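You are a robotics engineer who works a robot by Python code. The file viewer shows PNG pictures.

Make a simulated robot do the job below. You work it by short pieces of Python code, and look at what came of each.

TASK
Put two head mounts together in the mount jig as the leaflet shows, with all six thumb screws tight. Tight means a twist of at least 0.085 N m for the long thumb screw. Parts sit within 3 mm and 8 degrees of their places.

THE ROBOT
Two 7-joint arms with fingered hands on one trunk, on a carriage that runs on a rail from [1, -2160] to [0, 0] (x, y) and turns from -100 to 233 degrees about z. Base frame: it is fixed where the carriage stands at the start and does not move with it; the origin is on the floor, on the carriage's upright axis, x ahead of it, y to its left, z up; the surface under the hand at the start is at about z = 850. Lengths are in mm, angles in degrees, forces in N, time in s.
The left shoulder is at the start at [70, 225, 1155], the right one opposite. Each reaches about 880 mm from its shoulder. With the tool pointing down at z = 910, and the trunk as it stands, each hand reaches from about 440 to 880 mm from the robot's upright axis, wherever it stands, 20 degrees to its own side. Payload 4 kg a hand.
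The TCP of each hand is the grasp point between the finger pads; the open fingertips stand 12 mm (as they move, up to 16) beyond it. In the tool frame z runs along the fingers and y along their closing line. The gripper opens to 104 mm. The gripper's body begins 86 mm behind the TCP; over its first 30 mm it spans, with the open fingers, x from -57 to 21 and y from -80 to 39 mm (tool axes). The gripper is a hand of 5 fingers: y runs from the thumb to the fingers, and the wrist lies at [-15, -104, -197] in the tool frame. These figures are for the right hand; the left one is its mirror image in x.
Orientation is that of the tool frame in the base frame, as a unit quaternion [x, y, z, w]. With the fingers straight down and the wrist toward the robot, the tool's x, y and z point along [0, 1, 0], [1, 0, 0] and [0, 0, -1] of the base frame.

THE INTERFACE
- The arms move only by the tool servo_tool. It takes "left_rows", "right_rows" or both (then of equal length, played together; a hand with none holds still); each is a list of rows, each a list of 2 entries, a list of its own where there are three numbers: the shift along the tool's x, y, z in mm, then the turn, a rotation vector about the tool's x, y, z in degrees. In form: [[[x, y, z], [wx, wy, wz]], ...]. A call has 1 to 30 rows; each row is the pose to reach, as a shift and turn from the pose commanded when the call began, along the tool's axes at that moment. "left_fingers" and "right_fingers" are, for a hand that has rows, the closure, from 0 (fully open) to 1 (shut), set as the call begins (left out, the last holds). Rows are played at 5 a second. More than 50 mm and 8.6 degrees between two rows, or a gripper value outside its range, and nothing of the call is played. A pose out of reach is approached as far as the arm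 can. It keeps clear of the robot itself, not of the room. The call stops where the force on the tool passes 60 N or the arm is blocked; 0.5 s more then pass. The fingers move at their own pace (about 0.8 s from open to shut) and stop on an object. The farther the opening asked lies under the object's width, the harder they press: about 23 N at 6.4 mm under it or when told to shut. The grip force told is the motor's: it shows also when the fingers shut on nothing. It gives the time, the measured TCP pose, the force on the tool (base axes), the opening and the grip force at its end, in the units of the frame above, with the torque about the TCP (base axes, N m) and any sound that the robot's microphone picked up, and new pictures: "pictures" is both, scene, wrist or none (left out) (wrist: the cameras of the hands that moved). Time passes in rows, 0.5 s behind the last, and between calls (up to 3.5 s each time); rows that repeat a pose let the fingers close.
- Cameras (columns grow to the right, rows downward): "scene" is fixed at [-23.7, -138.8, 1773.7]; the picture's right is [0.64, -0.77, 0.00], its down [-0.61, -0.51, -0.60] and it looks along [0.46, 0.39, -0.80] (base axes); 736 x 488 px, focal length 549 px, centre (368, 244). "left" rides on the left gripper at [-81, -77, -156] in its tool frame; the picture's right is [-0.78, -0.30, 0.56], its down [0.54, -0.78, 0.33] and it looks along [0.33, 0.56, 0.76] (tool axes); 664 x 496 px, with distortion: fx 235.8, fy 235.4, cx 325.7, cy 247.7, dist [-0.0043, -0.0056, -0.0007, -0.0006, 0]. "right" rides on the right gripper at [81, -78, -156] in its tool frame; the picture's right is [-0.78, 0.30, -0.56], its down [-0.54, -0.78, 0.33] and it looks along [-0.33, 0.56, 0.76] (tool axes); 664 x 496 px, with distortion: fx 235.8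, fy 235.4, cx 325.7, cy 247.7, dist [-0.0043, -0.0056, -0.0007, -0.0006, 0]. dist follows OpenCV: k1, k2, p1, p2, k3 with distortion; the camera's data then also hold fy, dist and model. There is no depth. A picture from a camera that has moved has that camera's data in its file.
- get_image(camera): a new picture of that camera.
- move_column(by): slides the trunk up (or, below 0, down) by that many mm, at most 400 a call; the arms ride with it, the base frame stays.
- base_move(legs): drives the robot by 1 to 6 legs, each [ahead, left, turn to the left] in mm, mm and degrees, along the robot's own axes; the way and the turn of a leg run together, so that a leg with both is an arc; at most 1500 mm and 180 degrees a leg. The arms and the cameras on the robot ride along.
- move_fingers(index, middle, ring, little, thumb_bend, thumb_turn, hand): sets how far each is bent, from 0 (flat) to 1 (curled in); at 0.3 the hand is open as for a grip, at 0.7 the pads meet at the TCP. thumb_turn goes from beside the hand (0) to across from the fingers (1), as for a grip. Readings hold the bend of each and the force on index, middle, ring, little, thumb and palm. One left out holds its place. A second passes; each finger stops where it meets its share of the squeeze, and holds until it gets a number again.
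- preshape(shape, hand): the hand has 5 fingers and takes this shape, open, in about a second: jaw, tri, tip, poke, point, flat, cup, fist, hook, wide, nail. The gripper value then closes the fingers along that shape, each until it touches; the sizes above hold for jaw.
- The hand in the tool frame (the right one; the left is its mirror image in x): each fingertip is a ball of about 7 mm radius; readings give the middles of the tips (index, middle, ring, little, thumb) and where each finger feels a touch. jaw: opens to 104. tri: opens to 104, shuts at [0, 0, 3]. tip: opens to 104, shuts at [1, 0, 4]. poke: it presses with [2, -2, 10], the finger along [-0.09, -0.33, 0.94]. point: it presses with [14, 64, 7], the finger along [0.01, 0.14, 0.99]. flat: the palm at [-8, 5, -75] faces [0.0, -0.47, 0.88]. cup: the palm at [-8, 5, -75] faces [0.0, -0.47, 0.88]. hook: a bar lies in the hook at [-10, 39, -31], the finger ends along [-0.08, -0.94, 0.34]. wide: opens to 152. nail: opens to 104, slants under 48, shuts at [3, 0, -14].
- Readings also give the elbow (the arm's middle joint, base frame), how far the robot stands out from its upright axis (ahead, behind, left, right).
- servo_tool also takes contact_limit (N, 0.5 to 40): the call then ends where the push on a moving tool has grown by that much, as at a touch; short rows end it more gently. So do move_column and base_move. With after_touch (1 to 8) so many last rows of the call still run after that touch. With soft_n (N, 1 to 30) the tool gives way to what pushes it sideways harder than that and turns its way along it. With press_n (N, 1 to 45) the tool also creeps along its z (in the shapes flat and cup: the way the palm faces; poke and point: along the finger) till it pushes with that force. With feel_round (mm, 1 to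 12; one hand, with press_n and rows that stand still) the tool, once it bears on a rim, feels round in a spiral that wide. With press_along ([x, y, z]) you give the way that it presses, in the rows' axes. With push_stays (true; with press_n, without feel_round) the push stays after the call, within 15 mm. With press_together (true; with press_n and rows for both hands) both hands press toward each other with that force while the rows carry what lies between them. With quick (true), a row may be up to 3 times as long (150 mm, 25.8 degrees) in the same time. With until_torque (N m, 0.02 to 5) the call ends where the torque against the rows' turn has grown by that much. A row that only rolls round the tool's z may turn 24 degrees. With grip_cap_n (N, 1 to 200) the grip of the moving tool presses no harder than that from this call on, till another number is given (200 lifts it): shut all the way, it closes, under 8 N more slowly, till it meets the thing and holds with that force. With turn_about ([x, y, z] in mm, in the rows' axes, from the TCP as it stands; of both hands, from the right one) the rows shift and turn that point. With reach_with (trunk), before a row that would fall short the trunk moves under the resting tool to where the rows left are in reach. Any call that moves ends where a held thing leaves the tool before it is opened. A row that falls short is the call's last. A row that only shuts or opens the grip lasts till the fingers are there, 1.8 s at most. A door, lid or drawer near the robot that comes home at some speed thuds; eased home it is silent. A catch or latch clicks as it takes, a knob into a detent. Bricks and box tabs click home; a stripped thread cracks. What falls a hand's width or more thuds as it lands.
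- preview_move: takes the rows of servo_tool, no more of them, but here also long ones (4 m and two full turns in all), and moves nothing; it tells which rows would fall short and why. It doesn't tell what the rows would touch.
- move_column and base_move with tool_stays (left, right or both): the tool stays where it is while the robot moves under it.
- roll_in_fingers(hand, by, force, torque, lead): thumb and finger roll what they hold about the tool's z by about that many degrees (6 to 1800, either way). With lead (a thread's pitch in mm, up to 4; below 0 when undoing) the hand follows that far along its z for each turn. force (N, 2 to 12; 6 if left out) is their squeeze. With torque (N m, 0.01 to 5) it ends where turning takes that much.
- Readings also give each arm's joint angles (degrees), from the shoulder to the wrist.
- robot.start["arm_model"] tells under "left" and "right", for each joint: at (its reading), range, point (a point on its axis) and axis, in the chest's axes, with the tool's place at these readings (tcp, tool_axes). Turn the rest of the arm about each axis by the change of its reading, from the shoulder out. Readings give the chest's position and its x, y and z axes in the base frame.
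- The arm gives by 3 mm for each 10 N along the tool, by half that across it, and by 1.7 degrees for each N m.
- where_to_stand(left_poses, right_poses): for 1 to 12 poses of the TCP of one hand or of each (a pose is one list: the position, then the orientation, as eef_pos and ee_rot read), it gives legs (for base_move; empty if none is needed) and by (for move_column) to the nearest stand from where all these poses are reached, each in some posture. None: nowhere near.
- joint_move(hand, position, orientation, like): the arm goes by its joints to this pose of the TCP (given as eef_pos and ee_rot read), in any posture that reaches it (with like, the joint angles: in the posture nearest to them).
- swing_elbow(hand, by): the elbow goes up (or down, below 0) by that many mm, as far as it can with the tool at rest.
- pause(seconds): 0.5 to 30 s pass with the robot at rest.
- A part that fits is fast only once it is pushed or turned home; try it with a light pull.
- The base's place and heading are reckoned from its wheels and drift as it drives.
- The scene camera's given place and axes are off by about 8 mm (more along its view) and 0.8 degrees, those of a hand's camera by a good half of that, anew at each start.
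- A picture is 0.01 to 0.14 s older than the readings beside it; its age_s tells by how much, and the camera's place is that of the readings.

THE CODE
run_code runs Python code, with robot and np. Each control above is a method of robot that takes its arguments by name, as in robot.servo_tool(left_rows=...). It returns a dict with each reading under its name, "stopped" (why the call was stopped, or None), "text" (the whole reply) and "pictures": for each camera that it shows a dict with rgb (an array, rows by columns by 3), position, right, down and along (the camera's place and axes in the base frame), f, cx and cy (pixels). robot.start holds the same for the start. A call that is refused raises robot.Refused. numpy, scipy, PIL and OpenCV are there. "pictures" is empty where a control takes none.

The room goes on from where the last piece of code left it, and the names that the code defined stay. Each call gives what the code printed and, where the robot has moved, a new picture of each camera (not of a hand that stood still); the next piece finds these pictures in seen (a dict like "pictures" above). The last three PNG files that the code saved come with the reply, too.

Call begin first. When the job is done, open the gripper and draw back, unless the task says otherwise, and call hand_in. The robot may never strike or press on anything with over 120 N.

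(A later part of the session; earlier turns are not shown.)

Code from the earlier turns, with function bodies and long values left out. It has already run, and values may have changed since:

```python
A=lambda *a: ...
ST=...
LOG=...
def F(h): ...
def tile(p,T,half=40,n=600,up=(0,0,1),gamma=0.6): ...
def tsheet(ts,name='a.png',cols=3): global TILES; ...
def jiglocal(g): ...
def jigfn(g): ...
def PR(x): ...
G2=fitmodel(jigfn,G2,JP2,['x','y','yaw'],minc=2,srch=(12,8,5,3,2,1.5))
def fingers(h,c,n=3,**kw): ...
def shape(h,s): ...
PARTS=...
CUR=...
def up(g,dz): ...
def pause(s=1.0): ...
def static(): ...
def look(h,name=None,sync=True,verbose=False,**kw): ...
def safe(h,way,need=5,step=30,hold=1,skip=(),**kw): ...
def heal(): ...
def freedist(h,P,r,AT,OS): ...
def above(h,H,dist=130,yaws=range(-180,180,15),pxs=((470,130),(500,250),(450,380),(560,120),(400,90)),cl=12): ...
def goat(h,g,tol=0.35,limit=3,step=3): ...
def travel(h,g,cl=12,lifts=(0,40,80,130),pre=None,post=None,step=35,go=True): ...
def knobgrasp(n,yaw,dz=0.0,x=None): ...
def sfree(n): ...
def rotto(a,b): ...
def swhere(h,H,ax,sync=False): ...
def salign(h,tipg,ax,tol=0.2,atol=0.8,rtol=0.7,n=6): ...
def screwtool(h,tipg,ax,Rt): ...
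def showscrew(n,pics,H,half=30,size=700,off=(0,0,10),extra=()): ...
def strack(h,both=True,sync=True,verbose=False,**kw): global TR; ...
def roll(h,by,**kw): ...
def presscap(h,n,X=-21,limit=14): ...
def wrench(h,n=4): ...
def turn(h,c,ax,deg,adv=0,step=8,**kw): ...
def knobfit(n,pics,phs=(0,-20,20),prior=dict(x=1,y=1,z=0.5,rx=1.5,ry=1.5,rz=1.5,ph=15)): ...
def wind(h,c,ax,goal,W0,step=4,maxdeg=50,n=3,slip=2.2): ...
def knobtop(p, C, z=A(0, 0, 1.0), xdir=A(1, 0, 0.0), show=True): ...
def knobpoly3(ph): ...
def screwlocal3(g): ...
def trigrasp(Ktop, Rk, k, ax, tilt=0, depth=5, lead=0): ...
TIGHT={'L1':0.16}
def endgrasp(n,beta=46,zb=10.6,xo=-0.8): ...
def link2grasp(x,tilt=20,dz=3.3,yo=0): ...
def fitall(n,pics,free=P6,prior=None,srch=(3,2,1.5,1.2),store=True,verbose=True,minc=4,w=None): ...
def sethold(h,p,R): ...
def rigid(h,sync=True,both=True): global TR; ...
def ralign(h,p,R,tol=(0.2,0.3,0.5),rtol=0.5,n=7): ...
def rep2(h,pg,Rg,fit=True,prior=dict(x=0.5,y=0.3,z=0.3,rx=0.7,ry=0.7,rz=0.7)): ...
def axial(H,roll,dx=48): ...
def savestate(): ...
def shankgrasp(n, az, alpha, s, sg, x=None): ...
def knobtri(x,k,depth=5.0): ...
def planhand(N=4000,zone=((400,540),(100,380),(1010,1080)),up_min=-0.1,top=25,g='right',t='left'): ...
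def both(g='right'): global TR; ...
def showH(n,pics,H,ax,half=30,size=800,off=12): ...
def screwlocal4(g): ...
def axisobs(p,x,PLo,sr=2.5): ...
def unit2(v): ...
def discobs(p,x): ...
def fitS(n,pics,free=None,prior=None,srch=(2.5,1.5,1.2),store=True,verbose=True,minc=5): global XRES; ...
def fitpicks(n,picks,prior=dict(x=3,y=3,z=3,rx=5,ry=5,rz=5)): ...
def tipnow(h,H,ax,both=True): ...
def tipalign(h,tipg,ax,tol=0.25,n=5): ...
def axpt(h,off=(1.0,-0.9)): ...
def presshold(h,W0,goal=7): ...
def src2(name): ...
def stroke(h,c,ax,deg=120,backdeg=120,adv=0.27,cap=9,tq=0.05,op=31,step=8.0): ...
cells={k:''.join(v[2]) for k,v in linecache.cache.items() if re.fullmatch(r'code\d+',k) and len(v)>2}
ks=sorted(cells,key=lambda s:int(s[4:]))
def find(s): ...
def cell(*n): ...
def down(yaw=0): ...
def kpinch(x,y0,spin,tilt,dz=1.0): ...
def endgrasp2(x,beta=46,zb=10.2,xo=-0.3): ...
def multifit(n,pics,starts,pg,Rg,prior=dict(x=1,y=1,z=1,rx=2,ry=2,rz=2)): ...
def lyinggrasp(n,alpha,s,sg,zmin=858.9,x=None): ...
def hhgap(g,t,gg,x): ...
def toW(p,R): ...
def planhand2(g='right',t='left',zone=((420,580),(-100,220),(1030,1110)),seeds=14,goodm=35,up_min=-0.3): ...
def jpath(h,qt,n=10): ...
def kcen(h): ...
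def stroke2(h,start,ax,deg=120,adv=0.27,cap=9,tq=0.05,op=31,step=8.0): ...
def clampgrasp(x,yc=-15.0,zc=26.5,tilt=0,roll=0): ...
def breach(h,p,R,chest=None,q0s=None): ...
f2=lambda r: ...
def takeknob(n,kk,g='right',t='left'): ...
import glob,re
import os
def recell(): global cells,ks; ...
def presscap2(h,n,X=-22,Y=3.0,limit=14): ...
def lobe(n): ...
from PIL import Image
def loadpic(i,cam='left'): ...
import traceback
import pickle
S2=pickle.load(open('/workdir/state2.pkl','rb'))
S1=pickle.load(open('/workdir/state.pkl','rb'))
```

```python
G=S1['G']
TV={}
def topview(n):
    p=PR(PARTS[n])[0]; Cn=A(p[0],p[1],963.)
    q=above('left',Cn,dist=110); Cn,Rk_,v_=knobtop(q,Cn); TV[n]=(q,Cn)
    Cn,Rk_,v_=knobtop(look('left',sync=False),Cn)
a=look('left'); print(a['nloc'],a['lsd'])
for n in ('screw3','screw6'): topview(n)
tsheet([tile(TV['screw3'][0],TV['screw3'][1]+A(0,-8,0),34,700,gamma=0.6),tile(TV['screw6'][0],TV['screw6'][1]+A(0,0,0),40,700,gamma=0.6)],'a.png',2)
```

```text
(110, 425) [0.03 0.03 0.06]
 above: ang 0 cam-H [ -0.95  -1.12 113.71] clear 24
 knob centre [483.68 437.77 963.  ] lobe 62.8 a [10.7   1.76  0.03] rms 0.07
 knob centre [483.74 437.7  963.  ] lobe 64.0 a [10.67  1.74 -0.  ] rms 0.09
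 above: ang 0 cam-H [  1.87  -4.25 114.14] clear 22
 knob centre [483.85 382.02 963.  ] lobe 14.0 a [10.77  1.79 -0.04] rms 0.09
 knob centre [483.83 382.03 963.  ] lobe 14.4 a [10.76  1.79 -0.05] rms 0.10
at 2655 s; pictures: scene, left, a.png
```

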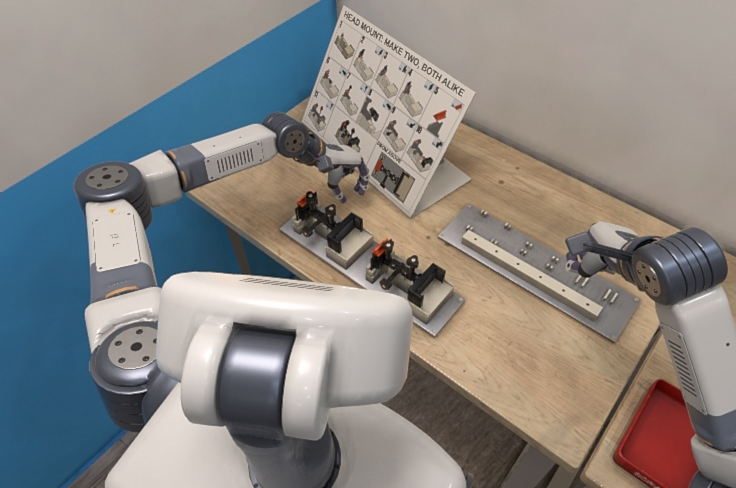

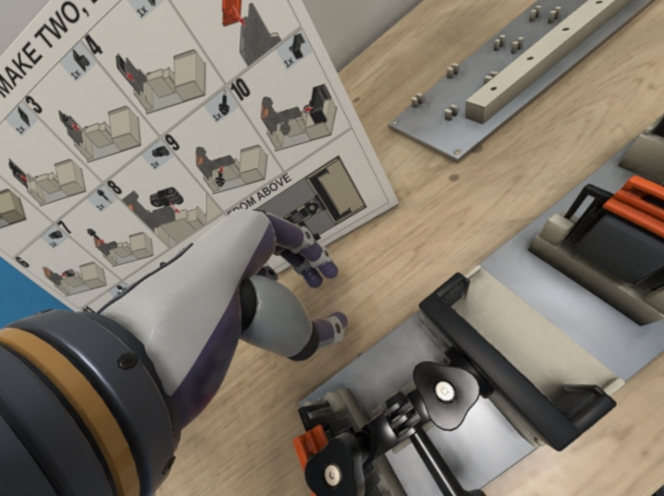

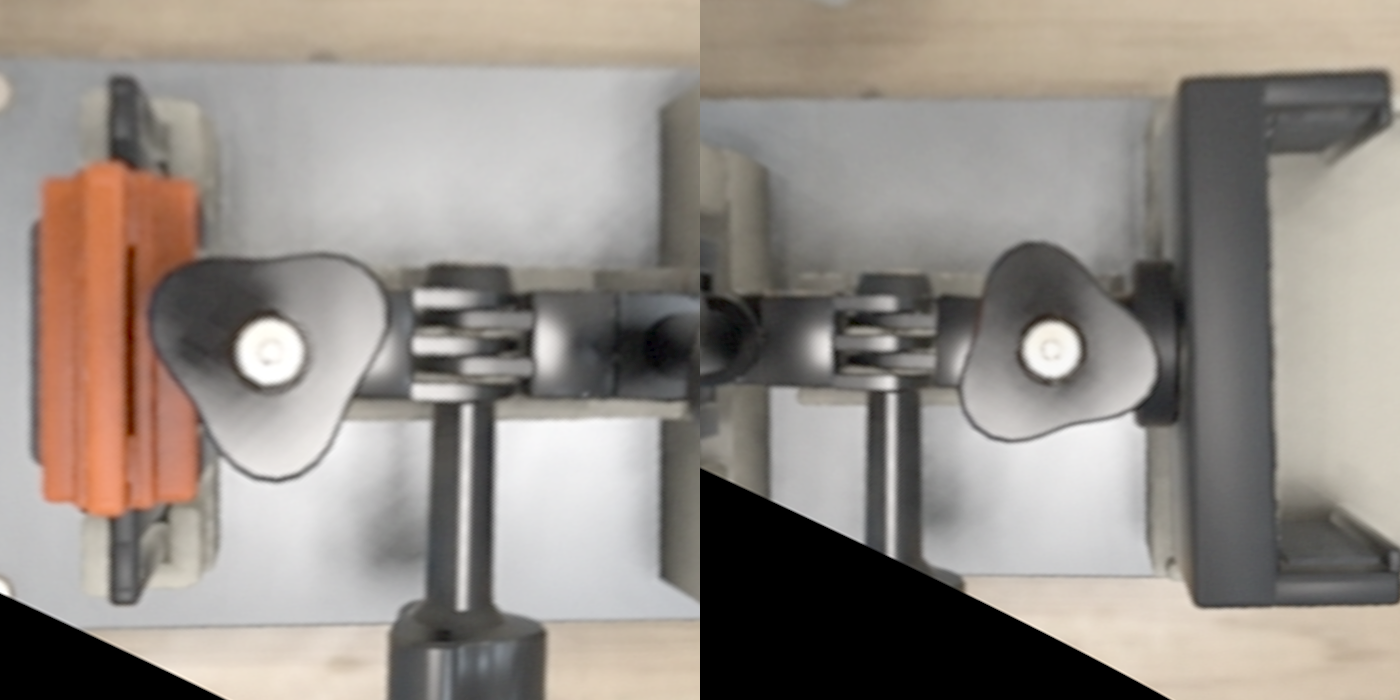

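```python
safe('left',[up(CUR['left'],70),(A(440,520,1100),CUR['left'][1])],need=8,step=25)
shape('left','jaw'); fingers('left',0.0,4)
safe('right',[(A(500,-120,1100),CUR['right'][1])],need=8,step=25)
shape('right','jaw'); fingers('right',0.0,4)
pause(3.0)
a=look('left'); b=look('right')
print(CUR['left'][0],CUR['right'][0],ST['left_opening'],ST['right_opening'],F('left'),F('right'),ST['left_finger forces'],ST['right_finger forces'])
print([(r.get('time'),r['heard']) for r in LOG if 'heard' in r]); print(TIGHT)
s=robot.get_image(camera='scene'); im=s['pictures']['scene']['rgb'] if 'pictures' in s else s['rgb']
Image.fromarray(im).crop((250,150,510,350)).resize((1300,1000),Image.LANCZOS).save('a.png')
```

```text
path {} ik 0.001 qmargin 45 forearm 104 [ 95.  78. -80.  90. 109. -70. -11.]
 path {} ik 0.000 qmargin 16 forearm 102 [ 48.  52. -16. 128.  72. -99.  38.]
[ 439.69  520.21 1099.95] [ 501.32 -121.3  1098.96] 97.4 103.1 [ 0.1 -0.4  0.5] [-0.3 -0.5  0.4] [0.2, 0.1, 0.0, 0.0, 0.0, 0.0] [0.1, 0.0, 0.0, 0.0, 0.0, 0.1]
[(690.7, 'snap'), (729.1, 'snap'), (875.9, 'pop'), (883.3, 'snap')]
{'L1': 0.16, 'L2': 0.14, 'R1': 0.14, 'R2': 0.15, 'R3': 0.14, 'L3': 0.138}
at 2668 s; pictures: scene, right, left, a.png
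```

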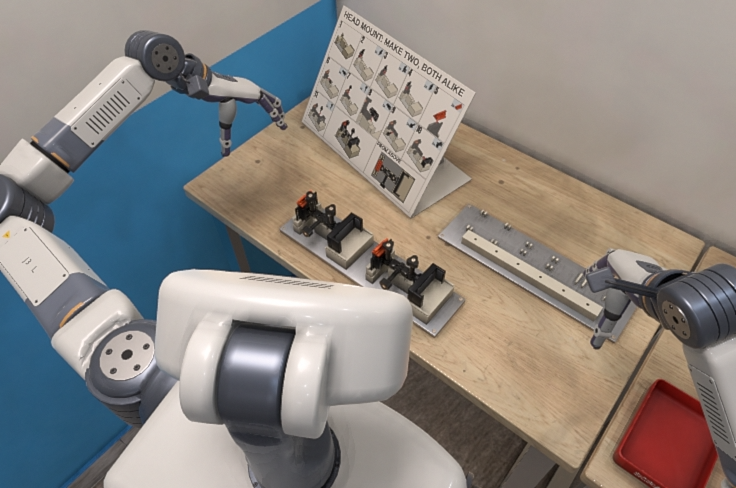

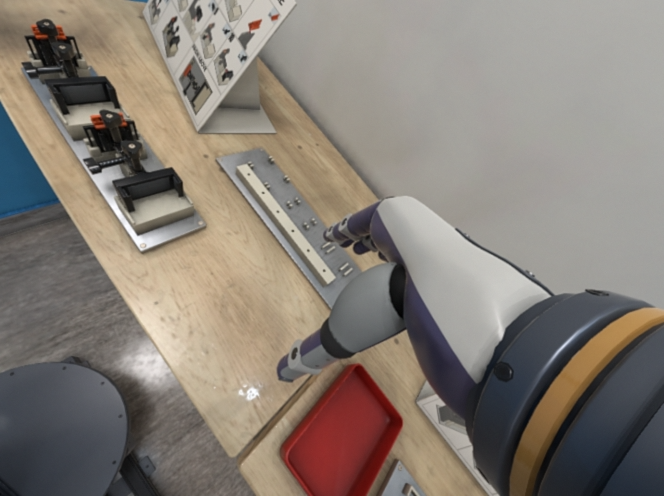

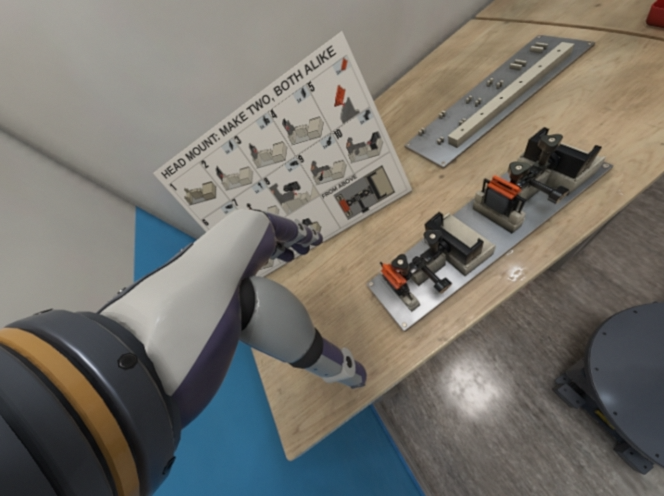

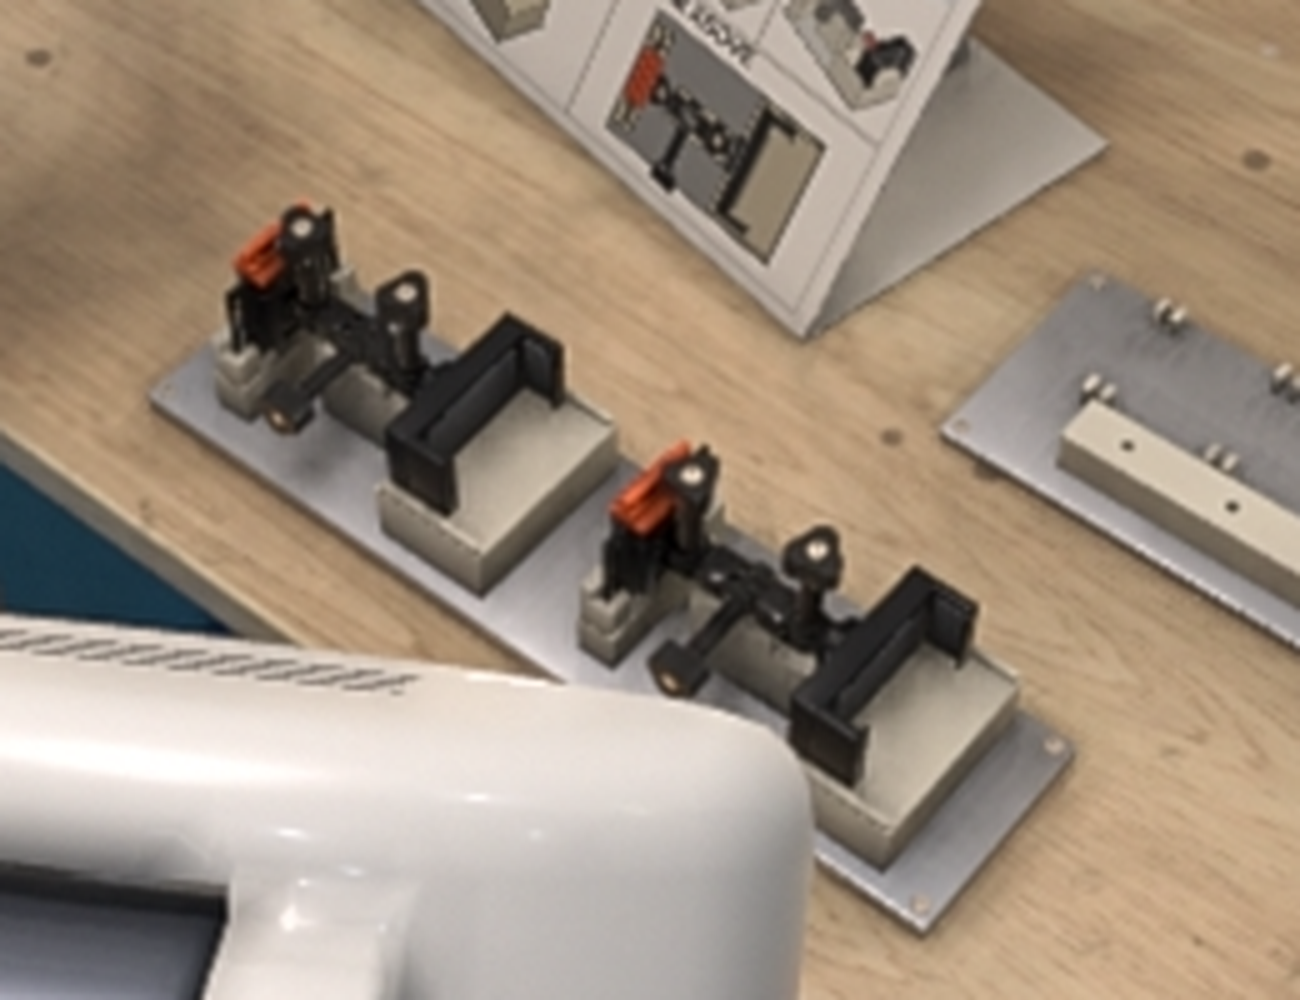

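Request:
hand_in()

```text
Handed in.
```

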